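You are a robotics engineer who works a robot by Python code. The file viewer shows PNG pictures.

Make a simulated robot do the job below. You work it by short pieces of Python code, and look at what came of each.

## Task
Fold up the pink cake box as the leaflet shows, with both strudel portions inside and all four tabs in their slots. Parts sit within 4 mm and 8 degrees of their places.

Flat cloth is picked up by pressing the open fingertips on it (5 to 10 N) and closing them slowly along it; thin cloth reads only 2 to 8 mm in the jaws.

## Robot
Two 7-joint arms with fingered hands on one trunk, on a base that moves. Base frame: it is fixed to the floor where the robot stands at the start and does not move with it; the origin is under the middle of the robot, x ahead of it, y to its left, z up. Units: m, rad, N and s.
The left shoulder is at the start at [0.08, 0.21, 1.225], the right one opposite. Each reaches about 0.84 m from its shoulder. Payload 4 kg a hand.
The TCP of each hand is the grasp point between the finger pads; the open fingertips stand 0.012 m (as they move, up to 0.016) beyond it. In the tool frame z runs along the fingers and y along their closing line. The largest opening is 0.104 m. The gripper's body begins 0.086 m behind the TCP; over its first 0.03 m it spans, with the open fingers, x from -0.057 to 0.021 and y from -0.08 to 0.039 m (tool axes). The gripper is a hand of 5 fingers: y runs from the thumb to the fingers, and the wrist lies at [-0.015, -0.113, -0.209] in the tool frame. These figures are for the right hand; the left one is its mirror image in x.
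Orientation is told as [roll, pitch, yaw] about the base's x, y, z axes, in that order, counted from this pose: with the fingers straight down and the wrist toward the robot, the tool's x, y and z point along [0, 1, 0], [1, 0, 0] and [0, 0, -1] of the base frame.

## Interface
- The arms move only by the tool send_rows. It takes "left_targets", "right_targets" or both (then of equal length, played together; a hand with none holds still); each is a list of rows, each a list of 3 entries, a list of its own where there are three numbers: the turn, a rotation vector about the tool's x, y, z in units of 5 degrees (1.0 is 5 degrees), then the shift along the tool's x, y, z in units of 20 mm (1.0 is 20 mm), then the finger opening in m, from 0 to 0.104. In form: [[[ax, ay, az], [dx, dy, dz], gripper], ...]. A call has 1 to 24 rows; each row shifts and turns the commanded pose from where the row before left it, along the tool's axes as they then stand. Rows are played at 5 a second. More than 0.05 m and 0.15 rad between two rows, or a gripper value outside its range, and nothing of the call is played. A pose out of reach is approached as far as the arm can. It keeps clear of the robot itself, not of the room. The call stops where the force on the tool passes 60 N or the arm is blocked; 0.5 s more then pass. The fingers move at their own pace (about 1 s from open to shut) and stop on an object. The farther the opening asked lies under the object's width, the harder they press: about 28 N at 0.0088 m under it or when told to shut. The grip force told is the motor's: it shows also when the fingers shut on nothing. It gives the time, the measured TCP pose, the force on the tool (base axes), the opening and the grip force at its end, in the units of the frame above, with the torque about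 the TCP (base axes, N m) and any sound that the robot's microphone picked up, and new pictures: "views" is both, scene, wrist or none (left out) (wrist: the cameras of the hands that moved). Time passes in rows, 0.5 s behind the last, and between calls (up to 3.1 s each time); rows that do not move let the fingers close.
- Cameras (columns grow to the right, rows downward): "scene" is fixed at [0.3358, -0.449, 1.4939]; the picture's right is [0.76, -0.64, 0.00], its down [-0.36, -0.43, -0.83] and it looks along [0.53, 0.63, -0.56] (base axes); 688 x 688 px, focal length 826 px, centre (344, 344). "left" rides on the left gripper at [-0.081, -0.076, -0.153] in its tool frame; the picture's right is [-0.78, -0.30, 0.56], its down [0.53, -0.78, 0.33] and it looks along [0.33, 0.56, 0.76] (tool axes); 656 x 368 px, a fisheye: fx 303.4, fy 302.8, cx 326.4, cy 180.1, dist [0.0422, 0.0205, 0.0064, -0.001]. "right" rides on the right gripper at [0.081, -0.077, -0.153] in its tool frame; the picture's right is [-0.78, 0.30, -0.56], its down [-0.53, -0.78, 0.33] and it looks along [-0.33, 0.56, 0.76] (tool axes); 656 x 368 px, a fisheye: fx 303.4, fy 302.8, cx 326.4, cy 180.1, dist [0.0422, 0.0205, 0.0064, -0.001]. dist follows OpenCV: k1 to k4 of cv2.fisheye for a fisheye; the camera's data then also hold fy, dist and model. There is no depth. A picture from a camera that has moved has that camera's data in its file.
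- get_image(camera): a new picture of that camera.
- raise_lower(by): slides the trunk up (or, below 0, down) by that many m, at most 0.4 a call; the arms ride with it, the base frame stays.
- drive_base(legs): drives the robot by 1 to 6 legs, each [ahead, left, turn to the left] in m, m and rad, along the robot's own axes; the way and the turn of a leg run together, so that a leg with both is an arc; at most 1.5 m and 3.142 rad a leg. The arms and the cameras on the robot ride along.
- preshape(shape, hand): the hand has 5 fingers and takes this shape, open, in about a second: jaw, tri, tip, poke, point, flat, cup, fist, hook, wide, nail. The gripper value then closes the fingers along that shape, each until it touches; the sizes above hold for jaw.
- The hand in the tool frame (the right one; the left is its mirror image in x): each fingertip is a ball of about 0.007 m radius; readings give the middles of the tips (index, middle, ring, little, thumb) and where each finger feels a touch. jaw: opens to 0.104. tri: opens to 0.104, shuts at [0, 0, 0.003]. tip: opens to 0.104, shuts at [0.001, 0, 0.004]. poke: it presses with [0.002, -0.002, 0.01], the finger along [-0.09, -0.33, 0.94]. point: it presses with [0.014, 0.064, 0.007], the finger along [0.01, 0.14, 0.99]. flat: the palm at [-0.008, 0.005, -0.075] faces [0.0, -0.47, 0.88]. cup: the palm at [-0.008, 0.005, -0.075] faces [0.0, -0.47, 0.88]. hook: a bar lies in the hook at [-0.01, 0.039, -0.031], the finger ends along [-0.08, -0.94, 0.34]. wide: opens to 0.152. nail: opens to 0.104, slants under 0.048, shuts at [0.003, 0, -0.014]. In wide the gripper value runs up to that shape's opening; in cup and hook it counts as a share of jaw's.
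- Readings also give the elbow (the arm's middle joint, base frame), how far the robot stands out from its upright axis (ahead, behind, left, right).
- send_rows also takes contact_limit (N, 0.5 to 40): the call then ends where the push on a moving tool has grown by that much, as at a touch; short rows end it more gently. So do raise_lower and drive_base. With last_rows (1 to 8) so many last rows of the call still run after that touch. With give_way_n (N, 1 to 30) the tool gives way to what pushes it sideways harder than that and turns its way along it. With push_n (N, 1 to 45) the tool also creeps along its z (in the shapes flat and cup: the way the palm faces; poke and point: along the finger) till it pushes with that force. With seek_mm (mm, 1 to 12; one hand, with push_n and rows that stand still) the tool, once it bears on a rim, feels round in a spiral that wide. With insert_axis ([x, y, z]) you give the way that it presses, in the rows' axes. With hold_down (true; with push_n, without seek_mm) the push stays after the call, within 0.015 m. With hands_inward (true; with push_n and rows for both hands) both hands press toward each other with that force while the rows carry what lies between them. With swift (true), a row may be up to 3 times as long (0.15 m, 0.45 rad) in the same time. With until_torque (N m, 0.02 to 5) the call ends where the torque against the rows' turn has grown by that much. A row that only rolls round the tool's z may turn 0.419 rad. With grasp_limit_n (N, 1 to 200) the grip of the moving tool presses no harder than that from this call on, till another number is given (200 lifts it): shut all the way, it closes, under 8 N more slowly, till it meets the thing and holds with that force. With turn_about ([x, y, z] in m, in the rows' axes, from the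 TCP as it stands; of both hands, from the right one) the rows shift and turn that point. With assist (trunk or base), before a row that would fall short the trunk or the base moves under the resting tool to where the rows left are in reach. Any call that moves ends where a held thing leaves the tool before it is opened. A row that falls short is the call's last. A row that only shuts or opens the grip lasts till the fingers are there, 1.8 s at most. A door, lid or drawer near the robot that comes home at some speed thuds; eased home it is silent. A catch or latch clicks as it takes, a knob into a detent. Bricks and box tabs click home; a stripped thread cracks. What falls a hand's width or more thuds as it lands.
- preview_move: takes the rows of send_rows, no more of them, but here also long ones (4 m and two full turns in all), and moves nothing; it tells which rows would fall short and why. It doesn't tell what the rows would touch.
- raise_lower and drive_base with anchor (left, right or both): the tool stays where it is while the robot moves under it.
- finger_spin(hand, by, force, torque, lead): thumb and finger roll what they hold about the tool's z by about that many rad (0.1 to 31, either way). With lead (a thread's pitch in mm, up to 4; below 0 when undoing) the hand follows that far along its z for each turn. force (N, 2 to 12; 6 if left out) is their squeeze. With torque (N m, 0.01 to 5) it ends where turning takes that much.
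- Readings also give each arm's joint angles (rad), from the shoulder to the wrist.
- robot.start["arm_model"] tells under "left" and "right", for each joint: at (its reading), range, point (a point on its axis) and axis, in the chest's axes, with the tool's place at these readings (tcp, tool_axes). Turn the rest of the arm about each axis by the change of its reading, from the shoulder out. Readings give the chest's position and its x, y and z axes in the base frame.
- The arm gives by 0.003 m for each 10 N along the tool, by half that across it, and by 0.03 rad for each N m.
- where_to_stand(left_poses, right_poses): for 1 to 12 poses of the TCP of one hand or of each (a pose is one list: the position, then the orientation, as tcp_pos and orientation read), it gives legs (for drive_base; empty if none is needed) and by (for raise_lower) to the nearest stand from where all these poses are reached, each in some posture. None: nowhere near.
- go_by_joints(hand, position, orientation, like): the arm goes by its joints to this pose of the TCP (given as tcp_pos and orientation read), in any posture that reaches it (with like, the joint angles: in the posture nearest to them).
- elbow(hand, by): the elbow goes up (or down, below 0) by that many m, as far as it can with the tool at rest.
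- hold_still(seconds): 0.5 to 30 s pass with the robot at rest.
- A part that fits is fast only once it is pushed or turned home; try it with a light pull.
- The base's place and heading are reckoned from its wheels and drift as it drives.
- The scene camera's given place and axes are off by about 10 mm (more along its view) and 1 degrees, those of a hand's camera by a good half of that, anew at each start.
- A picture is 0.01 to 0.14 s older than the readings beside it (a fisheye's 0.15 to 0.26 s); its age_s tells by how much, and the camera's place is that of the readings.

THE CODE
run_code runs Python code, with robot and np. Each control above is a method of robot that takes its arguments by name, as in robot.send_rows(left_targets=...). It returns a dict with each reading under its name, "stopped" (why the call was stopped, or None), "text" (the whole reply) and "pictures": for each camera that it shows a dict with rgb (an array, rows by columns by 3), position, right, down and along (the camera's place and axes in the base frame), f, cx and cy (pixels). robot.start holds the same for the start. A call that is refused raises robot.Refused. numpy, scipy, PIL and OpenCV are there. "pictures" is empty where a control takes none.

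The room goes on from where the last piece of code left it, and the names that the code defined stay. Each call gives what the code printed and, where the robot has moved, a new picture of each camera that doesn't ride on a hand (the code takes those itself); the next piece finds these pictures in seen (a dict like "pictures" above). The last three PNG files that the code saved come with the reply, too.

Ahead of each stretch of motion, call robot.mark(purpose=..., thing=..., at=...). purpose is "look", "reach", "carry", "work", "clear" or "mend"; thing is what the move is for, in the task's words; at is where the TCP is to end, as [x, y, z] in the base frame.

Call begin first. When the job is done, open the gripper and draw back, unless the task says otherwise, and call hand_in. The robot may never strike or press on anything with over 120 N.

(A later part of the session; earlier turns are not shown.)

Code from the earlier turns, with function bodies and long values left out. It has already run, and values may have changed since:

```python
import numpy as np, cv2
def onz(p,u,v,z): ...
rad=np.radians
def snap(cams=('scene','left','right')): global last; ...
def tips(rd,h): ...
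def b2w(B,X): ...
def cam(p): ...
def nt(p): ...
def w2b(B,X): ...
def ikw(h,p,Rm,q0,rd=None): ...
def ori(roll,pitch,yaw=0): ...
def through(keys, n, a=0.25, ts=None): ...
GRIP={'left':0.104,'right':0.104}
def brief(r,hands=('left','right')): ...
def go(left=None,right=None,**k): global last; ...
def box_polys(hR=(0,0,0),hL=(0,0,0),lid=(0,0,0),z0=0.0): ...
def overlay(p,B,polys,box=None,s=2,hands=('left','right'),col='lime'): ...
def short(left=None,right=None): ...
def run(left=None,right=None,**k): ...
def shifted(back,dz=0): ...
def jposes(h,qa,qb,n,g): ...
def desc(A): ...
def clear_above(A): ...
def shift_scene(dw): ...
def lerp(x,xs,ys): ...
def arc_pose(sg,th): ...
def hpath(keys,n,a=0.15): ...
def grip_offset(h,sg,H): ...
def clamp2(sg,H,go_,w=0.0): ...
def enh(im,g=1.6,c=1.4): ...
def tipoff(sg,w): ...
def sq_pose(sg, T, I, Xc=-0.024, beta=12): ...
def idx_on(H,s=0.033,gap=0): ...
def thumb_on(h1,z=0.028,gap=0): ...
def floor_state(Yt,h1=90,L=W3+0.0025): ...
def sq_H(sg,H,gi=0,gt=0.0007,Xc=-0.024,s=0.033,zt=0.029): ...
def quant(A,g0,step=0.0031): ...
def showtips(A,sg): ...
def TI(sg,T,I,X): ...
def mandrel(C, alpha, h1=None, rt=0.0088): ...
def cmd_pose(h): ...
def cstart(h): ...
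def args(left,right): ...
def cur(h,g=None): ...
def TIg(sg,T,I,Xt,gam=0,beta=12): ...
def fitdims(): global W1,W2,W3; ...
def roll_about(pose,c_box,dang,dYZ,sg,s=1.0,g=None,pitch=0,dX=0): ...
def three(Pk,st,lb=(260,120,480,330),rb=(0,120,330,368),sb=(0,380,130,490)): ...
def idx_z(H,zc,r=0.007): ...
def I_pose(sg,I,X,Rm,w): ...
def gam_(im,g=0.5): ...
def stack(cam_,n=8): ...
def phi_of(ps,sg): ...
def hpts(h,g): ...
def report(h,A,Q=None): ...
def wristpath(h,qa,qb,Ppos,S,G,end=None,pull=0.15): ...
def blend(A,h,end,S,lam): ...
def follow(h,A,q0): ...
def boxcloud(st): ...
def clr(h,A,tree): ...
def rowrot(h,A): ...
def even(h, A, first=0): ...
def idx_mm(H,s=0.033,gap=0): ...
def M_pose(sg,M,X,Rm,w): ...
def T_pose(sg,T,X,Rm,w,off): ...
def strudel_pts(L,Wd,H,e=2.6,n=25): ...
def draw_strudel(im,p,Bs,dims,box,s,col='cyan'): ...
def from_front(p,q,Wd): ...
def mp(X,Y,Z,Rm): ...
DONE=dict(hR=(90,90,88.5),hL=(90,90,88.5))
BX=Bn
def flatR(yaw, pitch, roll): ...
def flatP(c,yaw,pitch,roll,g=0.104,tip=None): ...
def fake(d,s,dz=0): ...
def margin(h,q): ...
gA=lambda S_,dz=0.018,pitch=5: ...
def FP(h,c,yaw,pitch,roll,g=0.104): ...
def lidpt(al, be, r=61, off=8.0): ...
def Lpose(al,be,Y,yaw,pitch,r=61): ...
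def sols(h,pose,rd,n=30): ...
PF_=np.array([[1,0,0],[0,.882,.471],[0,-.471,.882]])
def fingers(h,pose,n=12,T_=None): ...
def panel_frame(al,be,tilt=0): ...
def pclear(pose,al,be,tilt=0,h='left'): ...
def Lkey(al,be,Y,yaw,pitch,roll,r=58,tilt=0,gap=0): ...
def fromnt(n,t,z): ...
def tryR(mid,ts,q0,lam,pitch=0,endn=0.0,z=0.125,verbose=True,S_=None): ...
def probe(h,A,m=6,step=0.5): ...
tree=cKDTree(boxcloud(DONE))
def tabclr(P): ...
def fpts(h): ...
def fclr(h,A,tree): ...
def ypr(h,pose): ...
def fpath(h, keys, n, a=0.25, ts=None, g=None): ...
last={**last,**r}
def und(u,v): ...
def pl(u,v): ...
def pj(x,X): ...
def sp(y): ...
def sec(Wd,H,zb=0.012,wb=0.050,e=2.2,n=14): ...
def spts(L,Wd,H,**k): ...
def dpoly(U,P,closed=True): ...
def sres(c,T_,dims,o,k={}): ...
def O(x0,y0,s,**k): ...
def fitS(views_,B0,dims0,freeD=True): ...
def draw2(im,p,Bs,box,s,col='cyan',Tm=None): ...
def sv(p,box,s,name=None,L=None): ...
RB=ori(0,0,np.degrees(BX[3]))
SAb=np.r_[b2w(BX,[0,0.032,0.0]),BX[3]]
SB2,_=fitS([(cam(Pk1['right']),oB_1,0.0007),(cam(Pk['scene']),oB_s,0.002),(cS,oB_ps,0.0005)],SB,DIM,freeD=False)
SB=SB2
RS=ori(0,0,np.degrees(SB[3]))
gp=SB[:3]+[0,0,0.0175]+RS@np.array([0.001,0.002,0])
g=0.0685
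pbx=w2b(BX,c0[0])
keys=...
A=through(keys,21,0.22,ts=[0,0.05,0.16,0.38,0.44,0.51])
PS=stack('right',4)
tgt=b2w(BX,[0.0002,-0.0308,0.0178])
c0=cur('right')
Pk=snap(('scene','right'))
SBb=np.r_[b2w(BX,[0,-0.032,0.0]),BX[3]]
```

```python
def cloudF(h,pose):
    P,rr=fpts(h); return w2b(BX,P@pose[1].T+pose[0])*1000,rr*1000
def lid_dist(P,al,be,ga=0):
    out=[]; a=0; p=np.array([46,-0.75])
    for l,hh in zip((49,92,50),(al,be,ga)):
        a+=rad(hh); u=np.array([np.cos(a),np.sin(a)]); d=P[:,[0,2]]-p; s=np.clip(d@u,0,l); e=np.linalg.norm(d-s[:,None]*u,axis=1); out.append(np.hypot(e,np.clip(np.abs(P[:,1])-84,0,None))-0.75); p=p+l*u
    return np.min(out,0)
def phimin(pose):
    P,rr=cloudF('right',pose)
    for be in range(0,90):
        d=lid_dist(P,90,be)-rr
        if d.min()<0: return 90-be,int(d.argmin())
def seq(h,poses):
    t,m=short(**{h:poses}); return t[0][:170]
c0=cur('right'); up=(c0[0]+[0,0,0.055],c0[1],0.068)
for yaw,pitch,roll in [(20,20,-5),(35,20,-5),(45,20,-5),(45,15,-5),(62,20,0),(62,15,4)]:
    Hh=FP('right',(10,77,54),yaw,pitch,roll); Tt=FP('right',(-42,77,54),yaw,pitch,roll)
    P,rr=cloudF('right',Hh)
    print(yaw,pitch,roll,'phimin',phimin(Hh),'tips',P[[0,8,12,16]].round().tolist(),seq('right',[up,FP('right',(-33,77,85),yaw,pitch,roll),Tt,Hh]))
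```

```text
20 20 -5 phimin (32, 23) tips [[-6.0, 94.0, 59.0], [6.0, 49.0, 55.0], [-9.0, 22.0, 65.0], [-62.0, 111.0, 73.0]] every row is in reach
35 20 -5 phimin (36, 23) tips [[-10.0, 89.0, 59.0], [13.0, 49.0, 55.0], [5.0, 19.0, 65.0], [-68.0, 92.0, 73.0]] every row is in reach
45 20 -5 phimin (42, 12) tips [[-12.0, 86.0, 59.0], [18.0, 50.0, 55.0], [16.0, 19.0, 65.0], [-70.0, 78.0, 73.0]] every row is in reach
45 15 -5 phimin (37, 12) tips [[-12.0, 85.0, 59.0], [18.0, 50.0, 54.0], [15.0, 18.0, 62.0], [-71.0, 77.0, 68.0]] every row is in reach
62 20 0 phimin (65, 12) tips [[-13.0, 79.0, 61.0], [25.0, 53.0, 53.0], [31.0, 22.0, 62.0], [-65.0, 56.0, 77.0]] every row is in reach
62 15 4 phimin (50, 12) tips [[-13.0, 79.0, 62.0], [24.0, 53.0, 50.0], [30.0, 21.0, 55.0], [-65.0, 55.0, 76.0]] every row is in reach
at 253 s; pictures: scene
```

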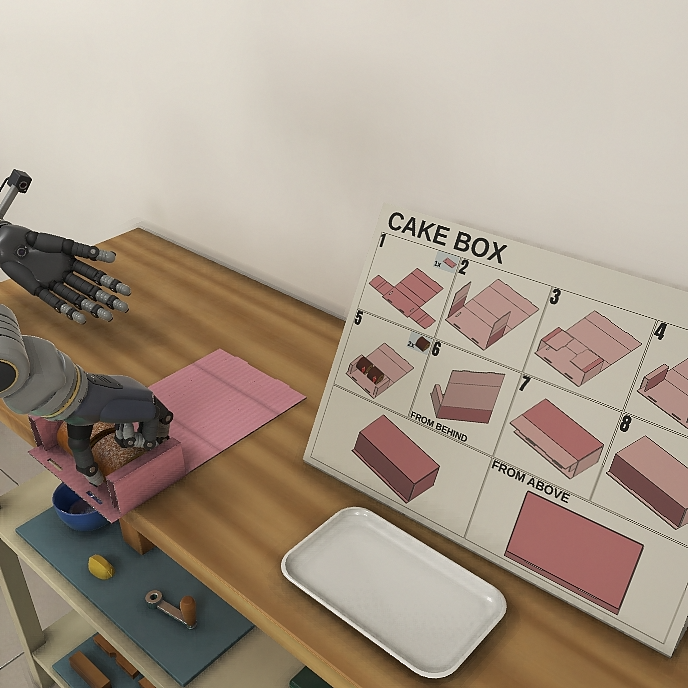

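```python
def lowL(pose):
    P,rr=fingers('left',pose,12); f=(P[...,2]+1.5-rr).min(1); Pc,rc=cloudF('left',pose); return f,(Pc[20:,2]+1.5-rc[20:])
for tilt in (9,11):
  for X in (165,190):
    for yaw,pitch,roll in [(-68,26,-152),(-68,26,-160),(-75,26,-160),(-68,23,-158)]:
        z=20; P_=FP('left',(X,70,z),yaw,pitch,roll); z-=lowL(P_)[0].min()-3
        for Y in range(90,20,-1):
            P_=FP('left',(X,Y,z),yaw,pitch,roll); d=pclear(P_,0,0,tilt)
            if d.min()<2: break
        q,e,pts=ikw('left',P_[0],P_[1],last['left_joint angles'])
        print(tilt,X,yaw,pitch,roll,'z',round(z,1),'Y',Y,'panel',d.round(),'table',lowL(P_)[0].round(),lowL(P_)[1].round(),'q4',q[3].round(2),round(margin('left',q),2))
```

```text
9 165 -68 26 -152 z 8.5 Y 61 panel [ 2.  4.  3.  2. 29.] table [14.  3.  3.  6. 50.] [35. 40. 85. 27. 39. 39.] q4 0.56 0.49
9 165 -68 26 -160 z 8.5 Y 72 panel [ 9.  8.  3.  2. 44.] table [11.  3.  6. 11. 43.] [32. 39. 72. 26. 42. 38.] q4 0.61 0.51
9 165 -75 26 -160 z 8.5 Y 65 panel [ 6.  7.  2.  2. 32.] table [11.  3.  6. 11. 43.] [32. 39. 72. 26. 42. 38.] q4 0.27 0.24
9 165 -68 23 -158 z 8.5 Y 67 panel [ 7.  8.  4.  2. 40.] table [11.  3.  5.  8. 43.] [18. 28. 65. 20. 34. 30.] q4 0.53 0.48
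9 190 -68 26 -152 z 8.5 Y 52 panel [ 2.  5.  4.  3. 20.] table [14.  3.  3.  6. 50.] [35. 40. 85. 27. 39. 39.] q4 0.33 0.3
9 190 -68 26 -160 z 8.5 Y 67 panel [11. 10.  5.  2. 39.] table [11.  3.  6. 11. 43.] [32. 39. 72. 26. 42. 38.] q4 0.39 0.36
9 190 -75 26 -160 z 8.5 Y 60 panel [ 8.  9.  5.  2. 27.] table [11.  3.  6. 11. 43.] [32. 39. 72. 26. 42. 38.] q4 0.03 0.0
9 190 -68 23 -158 z 8.5 Y 54 panel [ 7.  8.  4.  2. 27.] table [11.  3.  5.  8. 43.] [18. 28. 65. 20. 34. 30.] q4 0.29 0.26
11 165 -68 26 -152 z 8.5 Y 46 panel [ 3.  5.  3.  2. 14.] table [14.  3.  3.  6. 50.] [35. 40. 85. 27. 39. 39.] q4 0.58 0.51
11 165 -68 26 -160 z 8.5 Y 64 panel [13. 12.  6.  2. 36.] table [11.  3.  6. 11. 43.] [32. 39. 72. 26. 42. 38.] q4 0.62 0.52
11 165 -75 26 -160 z 8.5 Y 55 panel [ 9. 10.  5.  2. 22.] table [11.  3.  6. 11. 43.] [32. 39. 72. 26. 42. 38.] q4 0.3 0.26
11 165 -68 23 -158 z 8.5 Y 50 panel [ 8.  9.  5.  2. 23.] table [11.  3.  5.  8. 43.] [18. 28. 65. 20. 34. 30.] q4 0.55 0.5
11 190 -68 26 -152 z 8.5 Y 34 panel [2. 5. 4. 2. 2.] table [14.  3.  3.  6. 50.] [35. 40. 85. 27. 39. 39.] q4 0.36 0.32
11 190 -68 26 -160 z 8.5 Y 49 panel [11. 11.  6.  2. 21.] table [11.  3.  6. 11. 43.] [32. 39. 72. 26. 42. 38.] q4 0.42 0.39
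11 190 -75 26 -160 z 8.5 Y 39 panel [8. 9. 5. 2. 6.] table [11.  3.  6. 11. 43.] [32. 39. 72. 26. 42. 38.] q4 0.03 0.0
11 190 -68 23 -158 z 8.5 Y 33 panel [7. 8. 5. 2. 6.] table [11.  3.  5.  8. 43.] [18. 28. 65. 20. 34. 30.] q4 0.33 0.29
at 253 s; pictures: none, as the robot has not moved
```

```python
robot.mark(purpose='clear',thing='second strudel portion',at=[float(x) for x in b2w(BX,[0.0,-0.03,0.07])])
c0=cur('right'); r=go(right=[(c0[0],c0[1],0.0685)])
RY=(35,20,-5)
preR=FP('right',(-35,77,88),*RY,g=0.0685); c0=cur('right')
robot.mark(purpose='reach',thing='cake box, to tip its lid up',at=[float(x) for x in preR[0]])
print(w2b(BX,preR[0])*1000)
keys=[c0,(c0[0]+[0,0,0.034],c0[1],0.0685),(b2w(BX,[-0.035,-0.022,0.078]),ori(0,2,np.degrees(BX[3])+8),0.0685),preR]
AR=through(keys,12,0.25,ts=[0,0.04,0.09,0.18])
kL0=ypr('left',cur('left')); print(kL0)
AL=fpath('left',[kL0,((147,128,28),-67,26,-152),((143,103,12),-68,25,-152)],12,0.3)
print(fclr('left',AL,tree)); print(np.array([w2b(BX,a[0])*1000 for a in AR]).round())
r=run(AL,AR)
r=robot.preshape(shape='flat',hand='right'); last={**last,**r}; brief(r); GRIP['right']=0.104
Pk=snap()
print(Pk['right']['read']['right_fingertips']); print((w2b(BX,tips(Pk['right']['read'],'right'))*1000).round(1)); print((w2b(BX,tips(Pk['right']['read'],'left'))*1000).round(1))
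def sv3(Pk,st=None,B=None,lb=(0,0,656,368),rb=(0,0,656,368),sb=(0,300,330,560),polys=None):
    B=BX if B is None else B; polys=polys or box_polys(**(st or DONE))
    for nm,f,bx in (('left','a.png',lb),('right','b.png',rb),('scene','c.png',sb)):
        overlay(Pk[nm],B,polys,bx,round(1300/(bx[2]-bx[0]))).save(f)
sv3(Pk)
```

```text
right miss mm [0.8 0.9 0.8] deg [0. 0. 0.]
t 254.3 stopped: None
  left nt [0.1551 0.437  1.0125] F [-1.3, 0.7, -0.9] T [-0.01, 0.0, 0.03] w 0.0001 grip 0.1 q [0.37, 0.791, 0.103, 0.71, 1.388, -1.77, 1.037]
  right nt [0.0316 0.1855 0.8797] F [0.5, -0.1, 0.4] T [-0.03, 0.0, 0.04] w 0.0688 grip 0.1 q [-1.471, 0.965, 1.686, 1.85, -0.689, -1.04, -0.452]
  > left_mean force: [0.2, 0.24, -0.06]
  > right_mean force: [-0.07, 0.07, -0.22]
  > right joints allow a turn about the tool's z of: [2.967, -1.571]
[-119.60921903   23.35450329   58.13600067]
(array([159.91829786, 188.51189956,  61.78415758]), np.float64(-64.83460057696539), np.float64(27.659004201790054), np.float64(-151.58550208994885))
([111, 105, 97, 86, 76, 65, 55, 44, 34, 25, 19, 15], [54, 52, 48, 43, 37, 32, 27, 21, 16, 11, 8, 6])
[[   0.  -31.   23.]
 [   0.  -31.   34.]
 [   0.  -31.   49.]
 [  -4.  -30.   61.]
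 [ -19.  -26.   73.]
 [ -35.  -22.   78.]
 [ -50.  -17.   78.]
 [ -66.   -9.   77.]
 [ -83.    1.   74.]
 [-101.   11.   68.]
 [-113.   19.   62.]
 [-120.   23.   58.]]
  left miss mm [-1.1  0.6  1.3] deg [ 0.2 -0.3  0.2]
  right miss mm [-1.  -0.2  1.2] deg [ 0.1 -0.2  0. ]
t 258.6 stopped: None
  left nt [0.1368 0.3583 0.9637] F [-0.2, 0.6, 3.3] T [-0.02, -0.02, 0.0] w 0.0001 grip 0.2 q [0.216, 0.677, 0.112, 0.689, 1.428, -1.665, 0.911]
  right nt [-0.0894  0.2407  0.9208] F [0.0, -0.4, 0.7] T [-0.01, 0.04, 0.01] w 0.0688 grip 0.0 q [-1.299, -0.147, 0.649, 2.264, -0.01, -1.358, 0.016]
  > left_touch: [-, -, [0.0356, 0.0995, -0.0277], [0.0598, 0.0764, -0.0419], -]
  > left joints allow a turn about the tool's z of: [1.396, -0.524]
  > right joints allow a turn about the tool's z of: [4.014, -1.047]
t 259.5 stopped: None
  left nt [0.1376 0.3573 0.9644] F [-0.5, 0.4, 4.2] T [-0.08, -0.02, 0.0] w 0.0001 grip 0.1 q [0.215, 0.677, 0.113, 0.688, 1.429, -1.665, 0.911]
  right nt [-0.0867  0.2418  0.919 ] F [0.4, -1.1, -0.4] T [0.01, -0.01, -0.01] w 0.0961 grip 0.1 q [-1.297, -0.143, 0.651, 2.26, -0.01, -1.358, 0.016]
  > left_touch: [-, -, [0.0372, 0.0997, -0.0284], [0.0598, 0.0774, -0.0435], -]
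[[0.0109, 0.0914, -0.02], [-0.011, 0.1049, -0.0175], [-0.0327, 0.0921, -0.0172], [-0.0568, 0.0694, -0.0293], [0.0481, 0.0531, -0.0457]]
[[ -55.7   87.7   89.1]
 [ -31.7   78.3   90.4]
 [ -28.8   53.3   90.2]
 [ -34.3   20.2  101. ]
 [-112.2   94.   106. ]]
[[160.4 117.9  24.5]
 [144.9 105.    9.4]
 [122.  109.9   4.3]
 [ 92.6 127.9   4.7]
 [172.  160.8  54.1]]
at 260 s; pictures: scene, a.png, b.png, c.png
```

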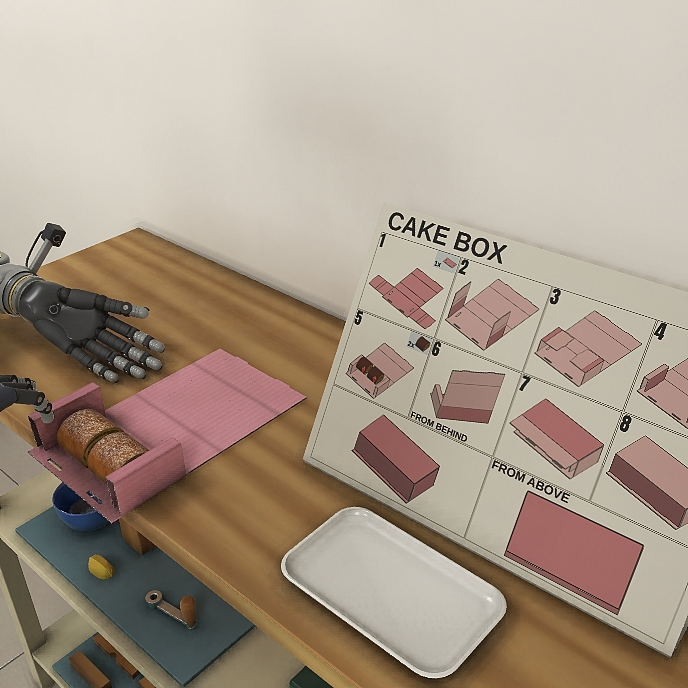

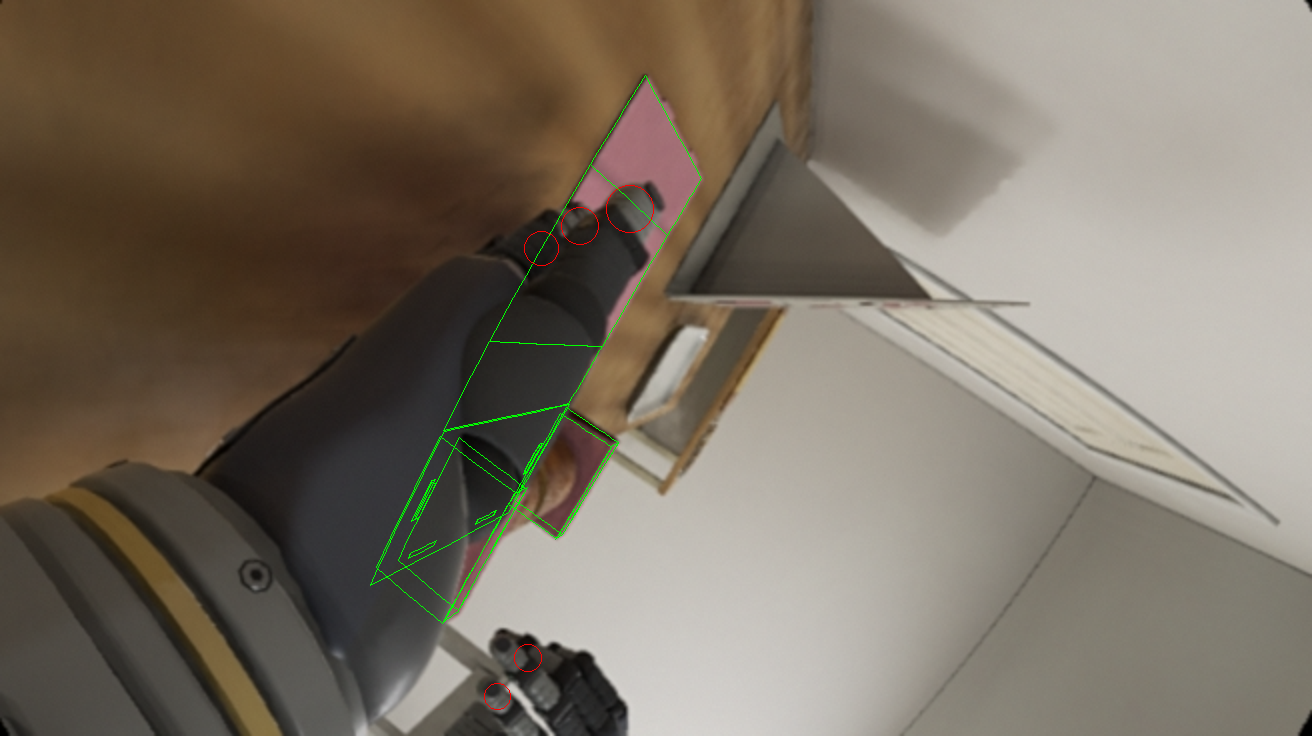

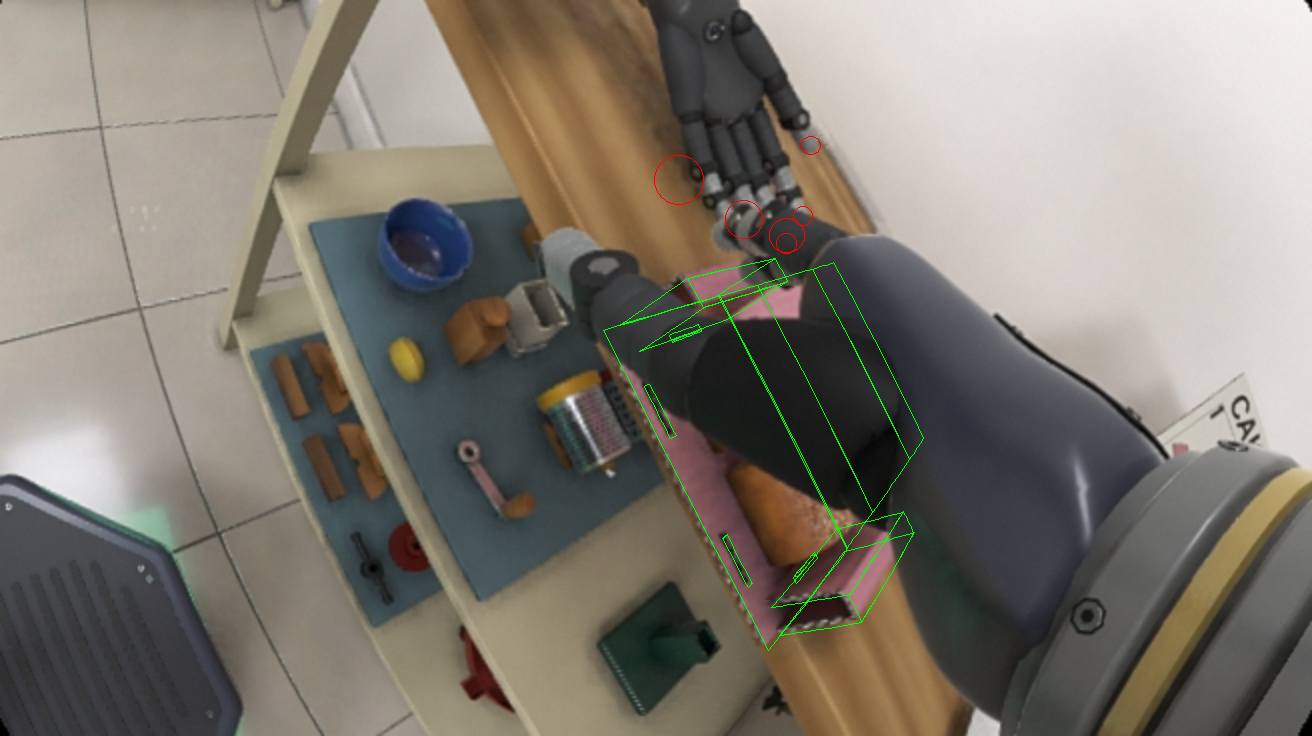

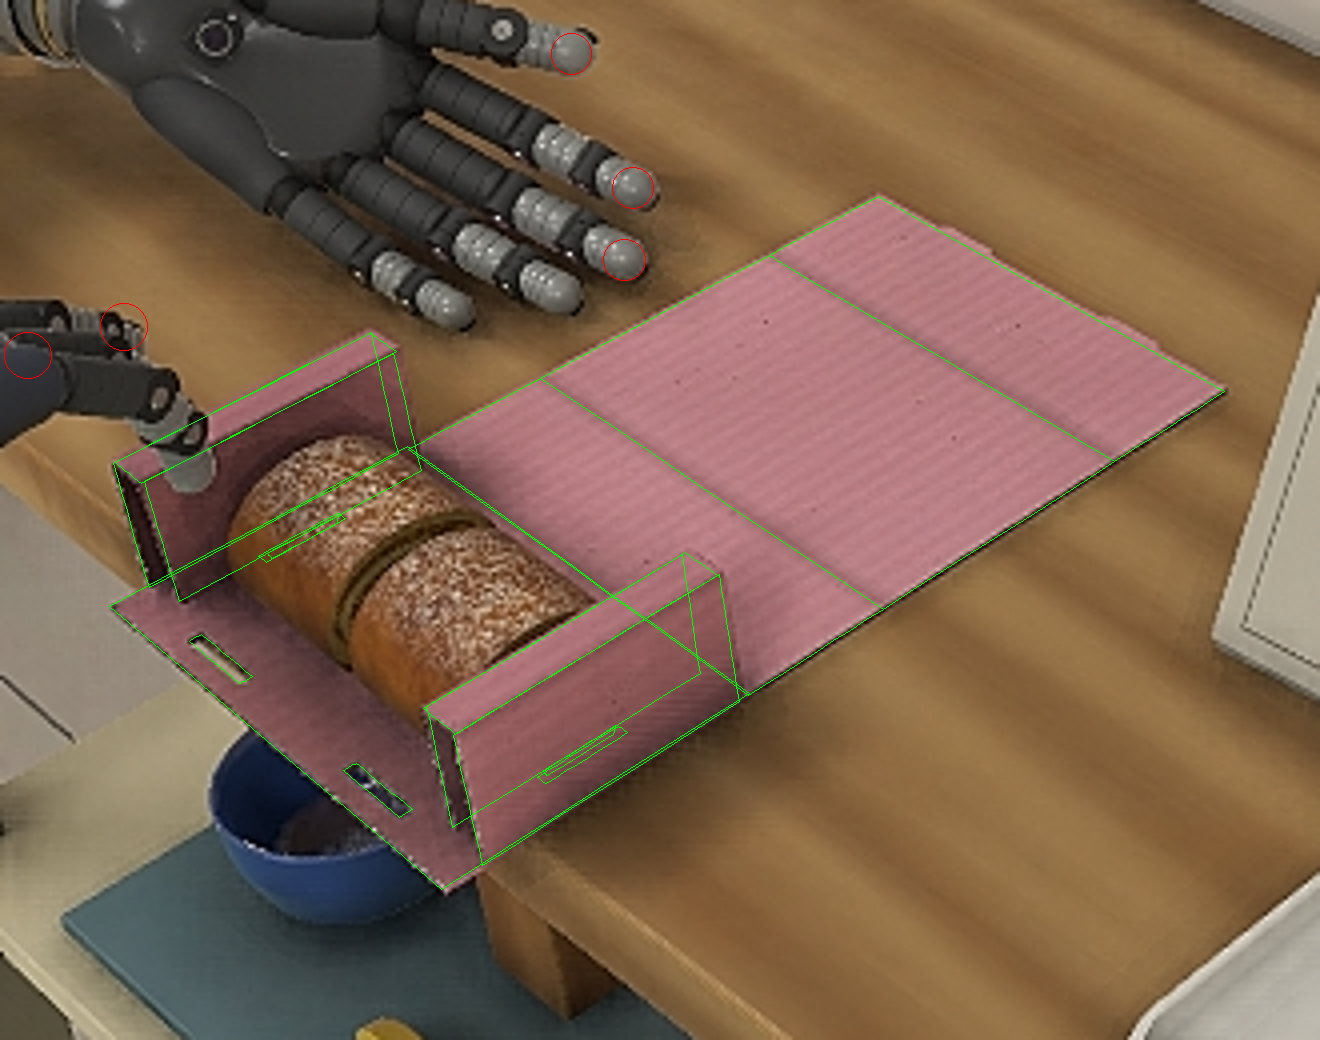

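```python
Pk=snap(); rd=Pk['right']['read']
for h in ('left','right'):
    print(h,rd[h+'_fingertips'],rd[h+'_wrist_force'],rd[h+'_width']); print((w2b(BX,tips(rd,h))*1000).round(1)); print(((np.array(rd[h+'_fingertips'])-rd[h+'_fingertips'][1])@PF_.T*1000).round(1))
print(rd.get('left_touch'))
sv3(Pk)
```

```text
left [[-0.012, 0.0955, -0.0239], [0.0103, 0.1063, -0.0189], [0.0321, 0.0975, -0.0234], [0.0555, 0.0754, -0.0357], [-0.0414, 0.0573, -0.047]] [-0.5, 0.4, 4.2] 0.0001
[[160.4 117.9  24.5]
 [144.9 105.    9.4]
 [122.  109.9   4.3]
 [ 92.6 127.9   4.7]
 [172.  160.8  54.1]]
[[-22.3 -11.9   0.7]
 [  0.    0.    0. ]
 [ 21.8  -9.9   0.2]
 [ 45.2 -35.2  -0.3]
 [-51.7 -56.5  -1.7]]
right [[0.0109, 0.0914, -0.02], [-0.011, 0.1049, -0.0175], [-0.0327, 0.0921, -0.0172], [-0.0568, 0.0694, -0.0293], [0.0481, 0.0531, -0.0457]] [0.4, -1.1, -0.4] 0.0961
[[ -55.7   87.7   89.1]
 [ -31.7   78.3   90.4]
 [ -28.8   53.3   90.2]
 [ -34.3   20.2  101. ]
 [-112.2   94.   106. ]]
[[ 21.9 -13.1   4.2]
 [  0.    0.    0. ]
 [-21.7 -11.1   6.3]
 [-45.8 -36.9   6.3]
 [ 59.1 -59.   -0.5]]
[None, None, [0.0372, 0.0997, -0.0284], [0.0598, 0.0774, -0.0435], None]
at 260 s; pictures: a.png, b.png, c.png
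```

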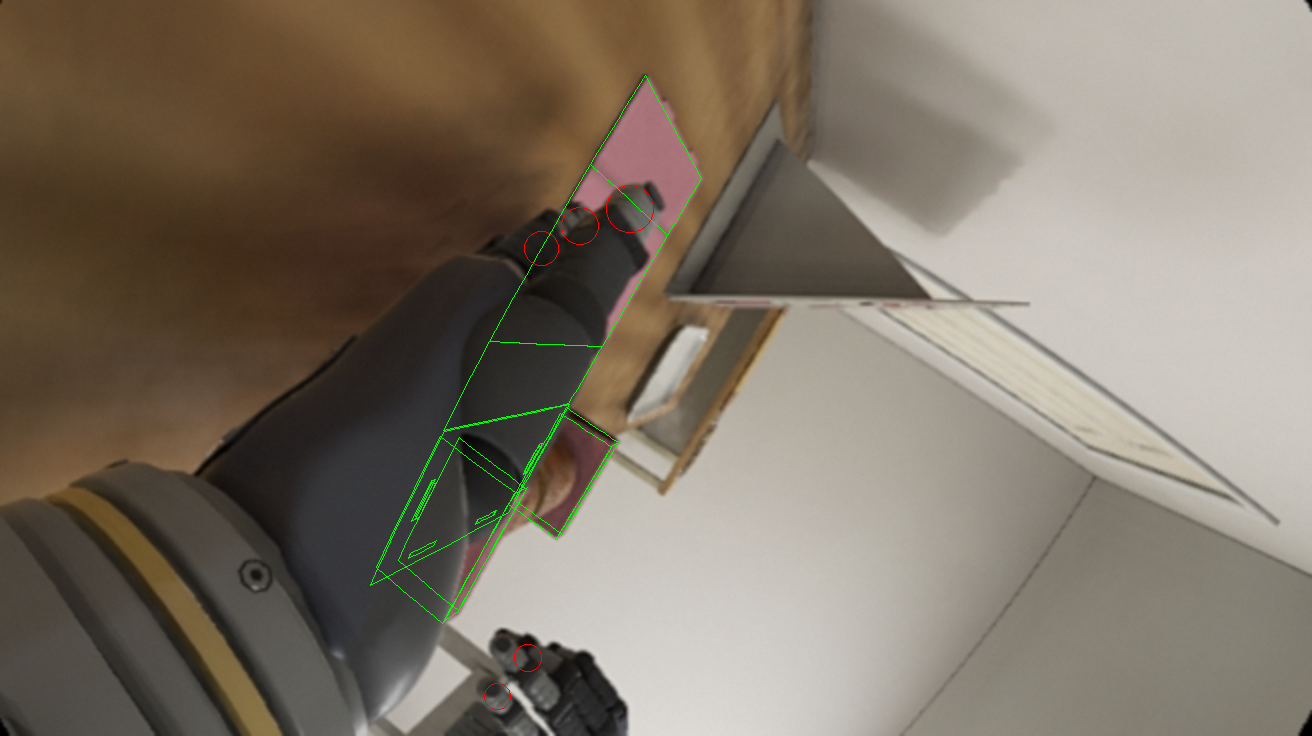

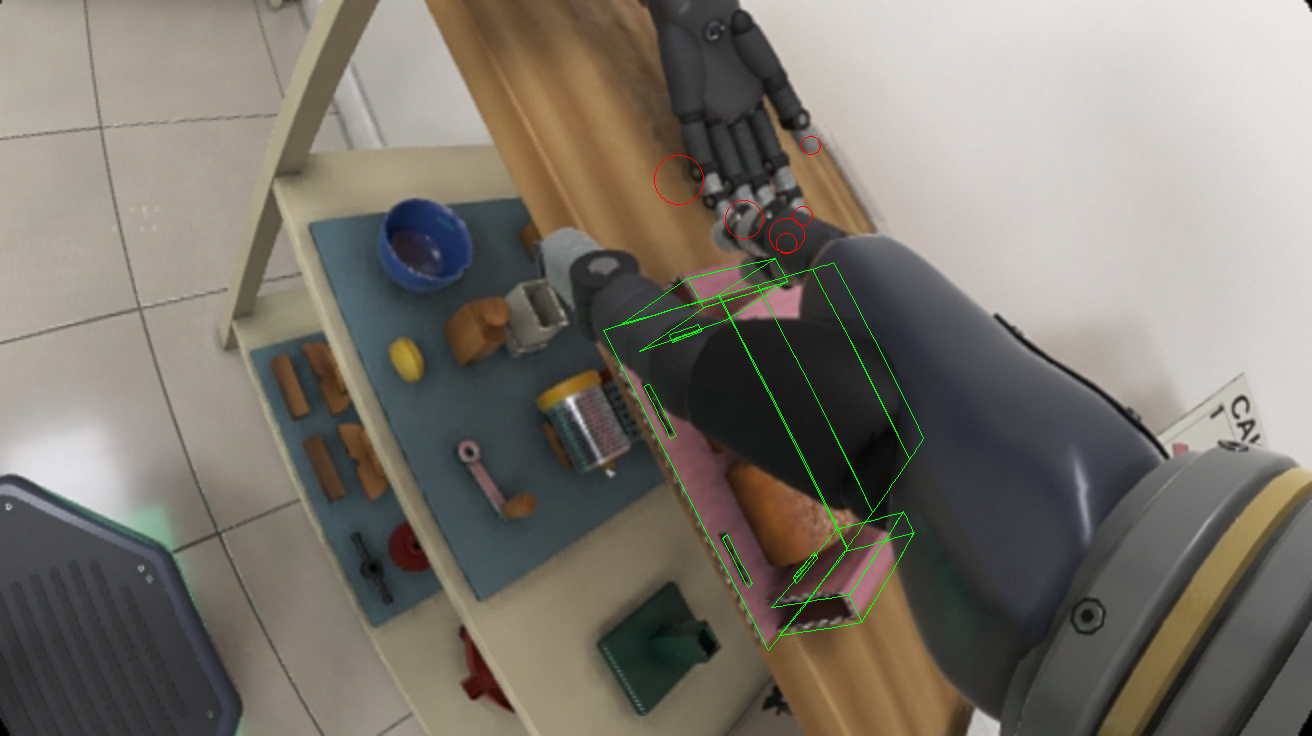

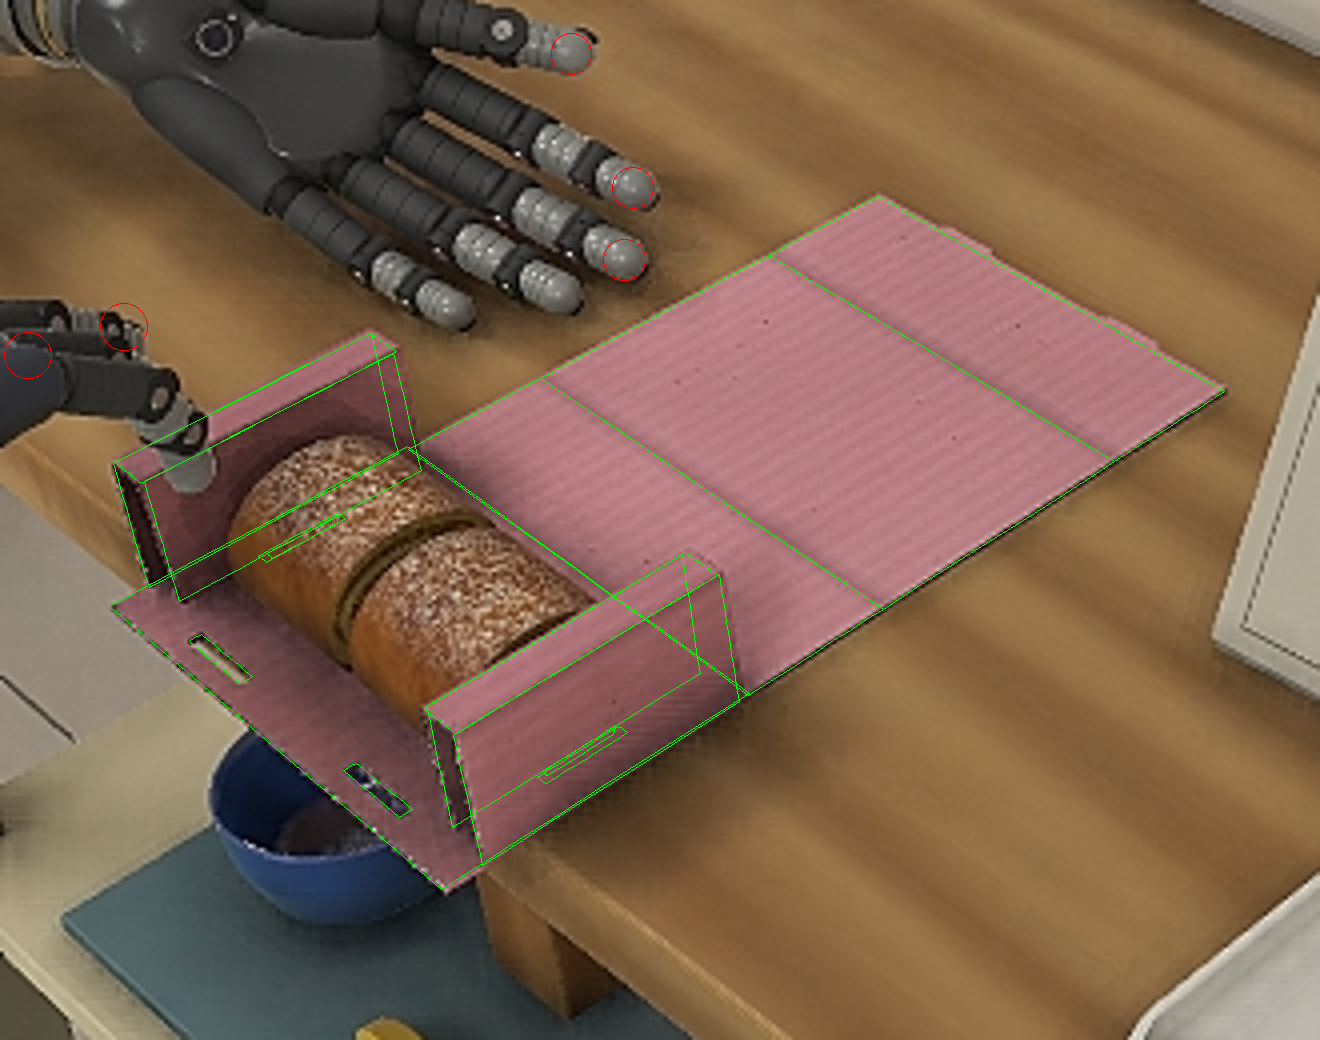

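```python
FTL=np.array([[-0.012,0.0955,-0.0239],[0.0103,0.1063,-0.0189],[0.0321,0.0977,-0.0238],[0.0555,0.0756,-0.036],[-0.0414,0.0573,-0.047]]); FTR=FTL*[-1,1,1]; TL=FTL[1]; TR=FTR[1]
KN=np.array([[-0.011,-0.004,-0.075],[0.009,-0.002,-0.075],[0.027,-0.007,-0.075],[0.043,-0.018,-0.074],[-0.025,-0.07,-0.06]])@PF_
for tilt in (9,10.5):
  for X in (160,):
    for yaw,pitch,roll in [(-68,25,-160),(-68,25,-165),(-68,25,-170),(-68,23,-163),(-72,24,-165)]:
        z=20; P_=FP('left',(X,70,z),yaw,pitch,roll); z-=lowL(P_)[0].min()-2
        for Y in range(90,20,-1):
            P_=FP('left',(X,Y,z),yaw,pitch,roll); d=pclear(P_,0,0,tilt)
            if d.min()<2: break
        q,e,pts=ikw('left',P_[0],P_[1],last['left_joint angles'])
        print(tilt,X,yaw,pitch,roll,'z',round(z,1),'Y',Y,'panel',d.round(),'table',lowL(P_)[0].round(),lowL(P_)[1].round(),'q4',q[3].round(2),round(margin('left',q),2))
print(ypr('left',cur('left')),ypr('right',cur('right')))
```

```text
9 160 -68 25 -160 z 10.3 Y 71 panel [ 2.  4.  5.  5. 40.] table [17.  5.  2.  5. 43.] [29. 37. 71. 26. 42. 37.] q4 0.65 0.51
9 160 -68 25 -165 z 8.7 Y 70 panel [ 5.  5.  4.  2. 41.] table [14.  3.  2.  7. 38.] [26. 35. 61. 25. 42. 35.] q4 0.68 0.54
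9 160 -68 25 -170 z 7.5 Y 74 panel [ 9.  8.  5.  1. 47.] table [11.  2.  3.  9. 32.] [24. 33. 53. 24. 43. 34.] q4 0.71 0.56
9 160 -68 23 -163 z 9.7 Y 66 panel [ 2.  3.  3.  2. 37.] table [15.  4.  2.  5. 39.] [17. 28. 58. 22. 37. 31.] q4 0.63 0.52
9 160 -72 24 -165 z 8.9 Y 64 panel [ 2.  3.  3.  2. 33.] table [14.  3.  2.  6. 37.] [21. 31. 58. 23. 40. 33.] q4 0.51 0.47
10.5 160 -68 25 -160 z 10.3 Y 59 panel [ 2.  3.  4.  3. 28.] table [17.  5.  2.  5. 43.] [29. 37. 71. 26. 42. 37.] q4 0.67 0.53
10.5 160 -68 25 -165 z 8.7 Y 62 panel [ 6.  6.  5.  2. 33.] table [14.  3.  2.  7. 38.] [26. 35. 61. 25. 42. 35.] q4 0.69 0.55
10.5 160 -68 25 -170 z 7.5 Y 68 panel [12. 10.  6.  2. 41.] table [11.  2.  3.  9. 32.] [24. 33. 53. 24. 43. 34.] q4 0.71 0.57
10.5 160 -68 23 -163 z 9.7 Y 57 panel [ 3.  4.  4.  2. 28.] table [15.  4.  2.  5. 39.] [17. 28. 58. 22. 37. 31.] q4 0.65 0.53
10.5 160 -72 24 -165 z 8.9 Y 56 panel [ 4.  5.  4.  2. 25.] table [14.  3.  2.  6. 37.] [21. 31. 58. 23. 40. 33.] q4 0.52 0.48
(array([144.70628684, 105.15621002,   7.61266744]), np.float64(-67.7163194587909), np.float64(25.055354852691945), np.float64(-151.7019525225438)) (array([-32.77340334,  79.11071513,  92.00145192]), np.float64(34.893576047994145), np.float64(19.976286615906425), np.float64(-5.192290144134626))
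at 260 s; pictures: scene
```

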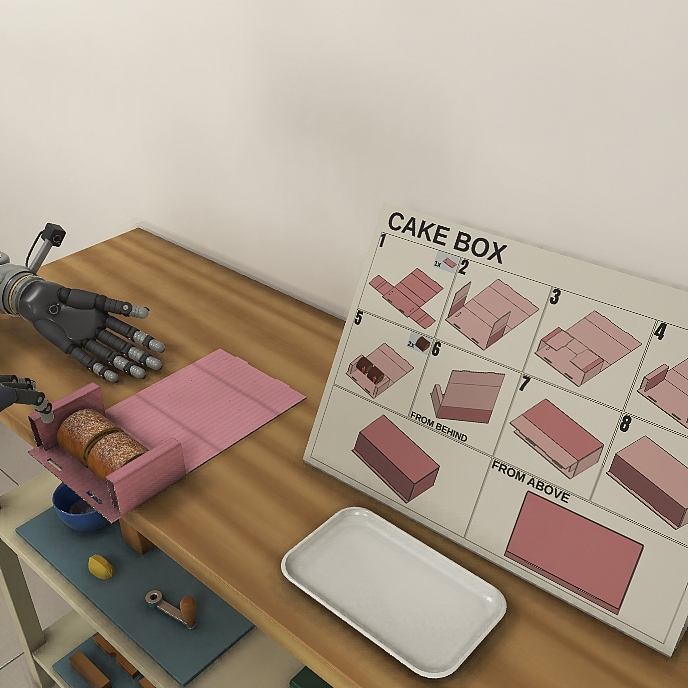

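```python
RY=(35,20,0); LY=(-69,24,-164)
robot.mark(purpose='reach',thing='cake box, to tip its lid up',at=[float(x) for x in FP('right',(-33,77,54),*RY)[0]])
AL=fpath('left',[ypr('left',cur('left')),((149,99,9.5),*LY)],5,0.3)
AR=fpath('right',[ypr('right',cur('right')),((-33,77,61),*RY)],5,0.3)
r=run(AL,AR)
def tp(h,rd=None): return (w2b(BX,tips(rd or last,h))*1000).round(1)
print(tp('left')); print(tp('right')); print(last['right_fingertips'])
Pk=snap(); sv3(Pk,lb=(180,150,400,368),rb=(270,40,490,260),sb=(0,330,160,500))
```

```text
left miss mm [-0.2  1.   0.6] deg [-0.  -0.  -0.2]
  right miss mm [-0.3  0.2  1.2] deg [ 0.1  0.1 -0. ]
t 261.0 stopped: None
  left nt [0.1556 0.3585 0.9672] F [-0.4, 0.2, 1.5] T [-0.02, 0.07, -0.04] w 0.0001 grip 0.0 q [0.188, 0.667, 0.154, 0.677, 1.466, -1.614, 1.082]
  right nt [-0.092   0.2443  0.8899] F [0.6, 0.2, 0.3] T [0.01, -0.02, -0.03] w 0.0001 grip 0.1 q [-1.267, -0.248, 0.613, 2.199, 0.058, -1.206, 0.124]
  > left_touch: [-, -, [0.0385, 0.1024, -0.0317], -, -]
  > left joints allow a turn about the tool's z of: [1.745, -0.524]
  > right joints allow a turn about the tool's z of: [4.014, -1.222]
[[165.9 115.   21.1]
 [148.9  99.9  10.1]
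 [124.5 103.8   5.4]
 [ 95.3 119.3  11.5]
 [179.3 161.1  44.6]]
[[ -55.    89.6   65. ]
 [ -33.1   77.2   62.8]
 [ -27.9   53.5   66.9]
 [ -33.9   22.1   74.6]
 [-105.8   87.1   82.9]]
[[0.0124, 0.0961, -0.0231], [-0.0103, 0.1065, -0.0195], [-0.0327, 0.0979, -0.0249], [-0.055, 0.0763, -0.0358], [0.0395, 0.056, -0.0469]]
at 261 s; pictures: scene, a.png, b.png, c.png
```

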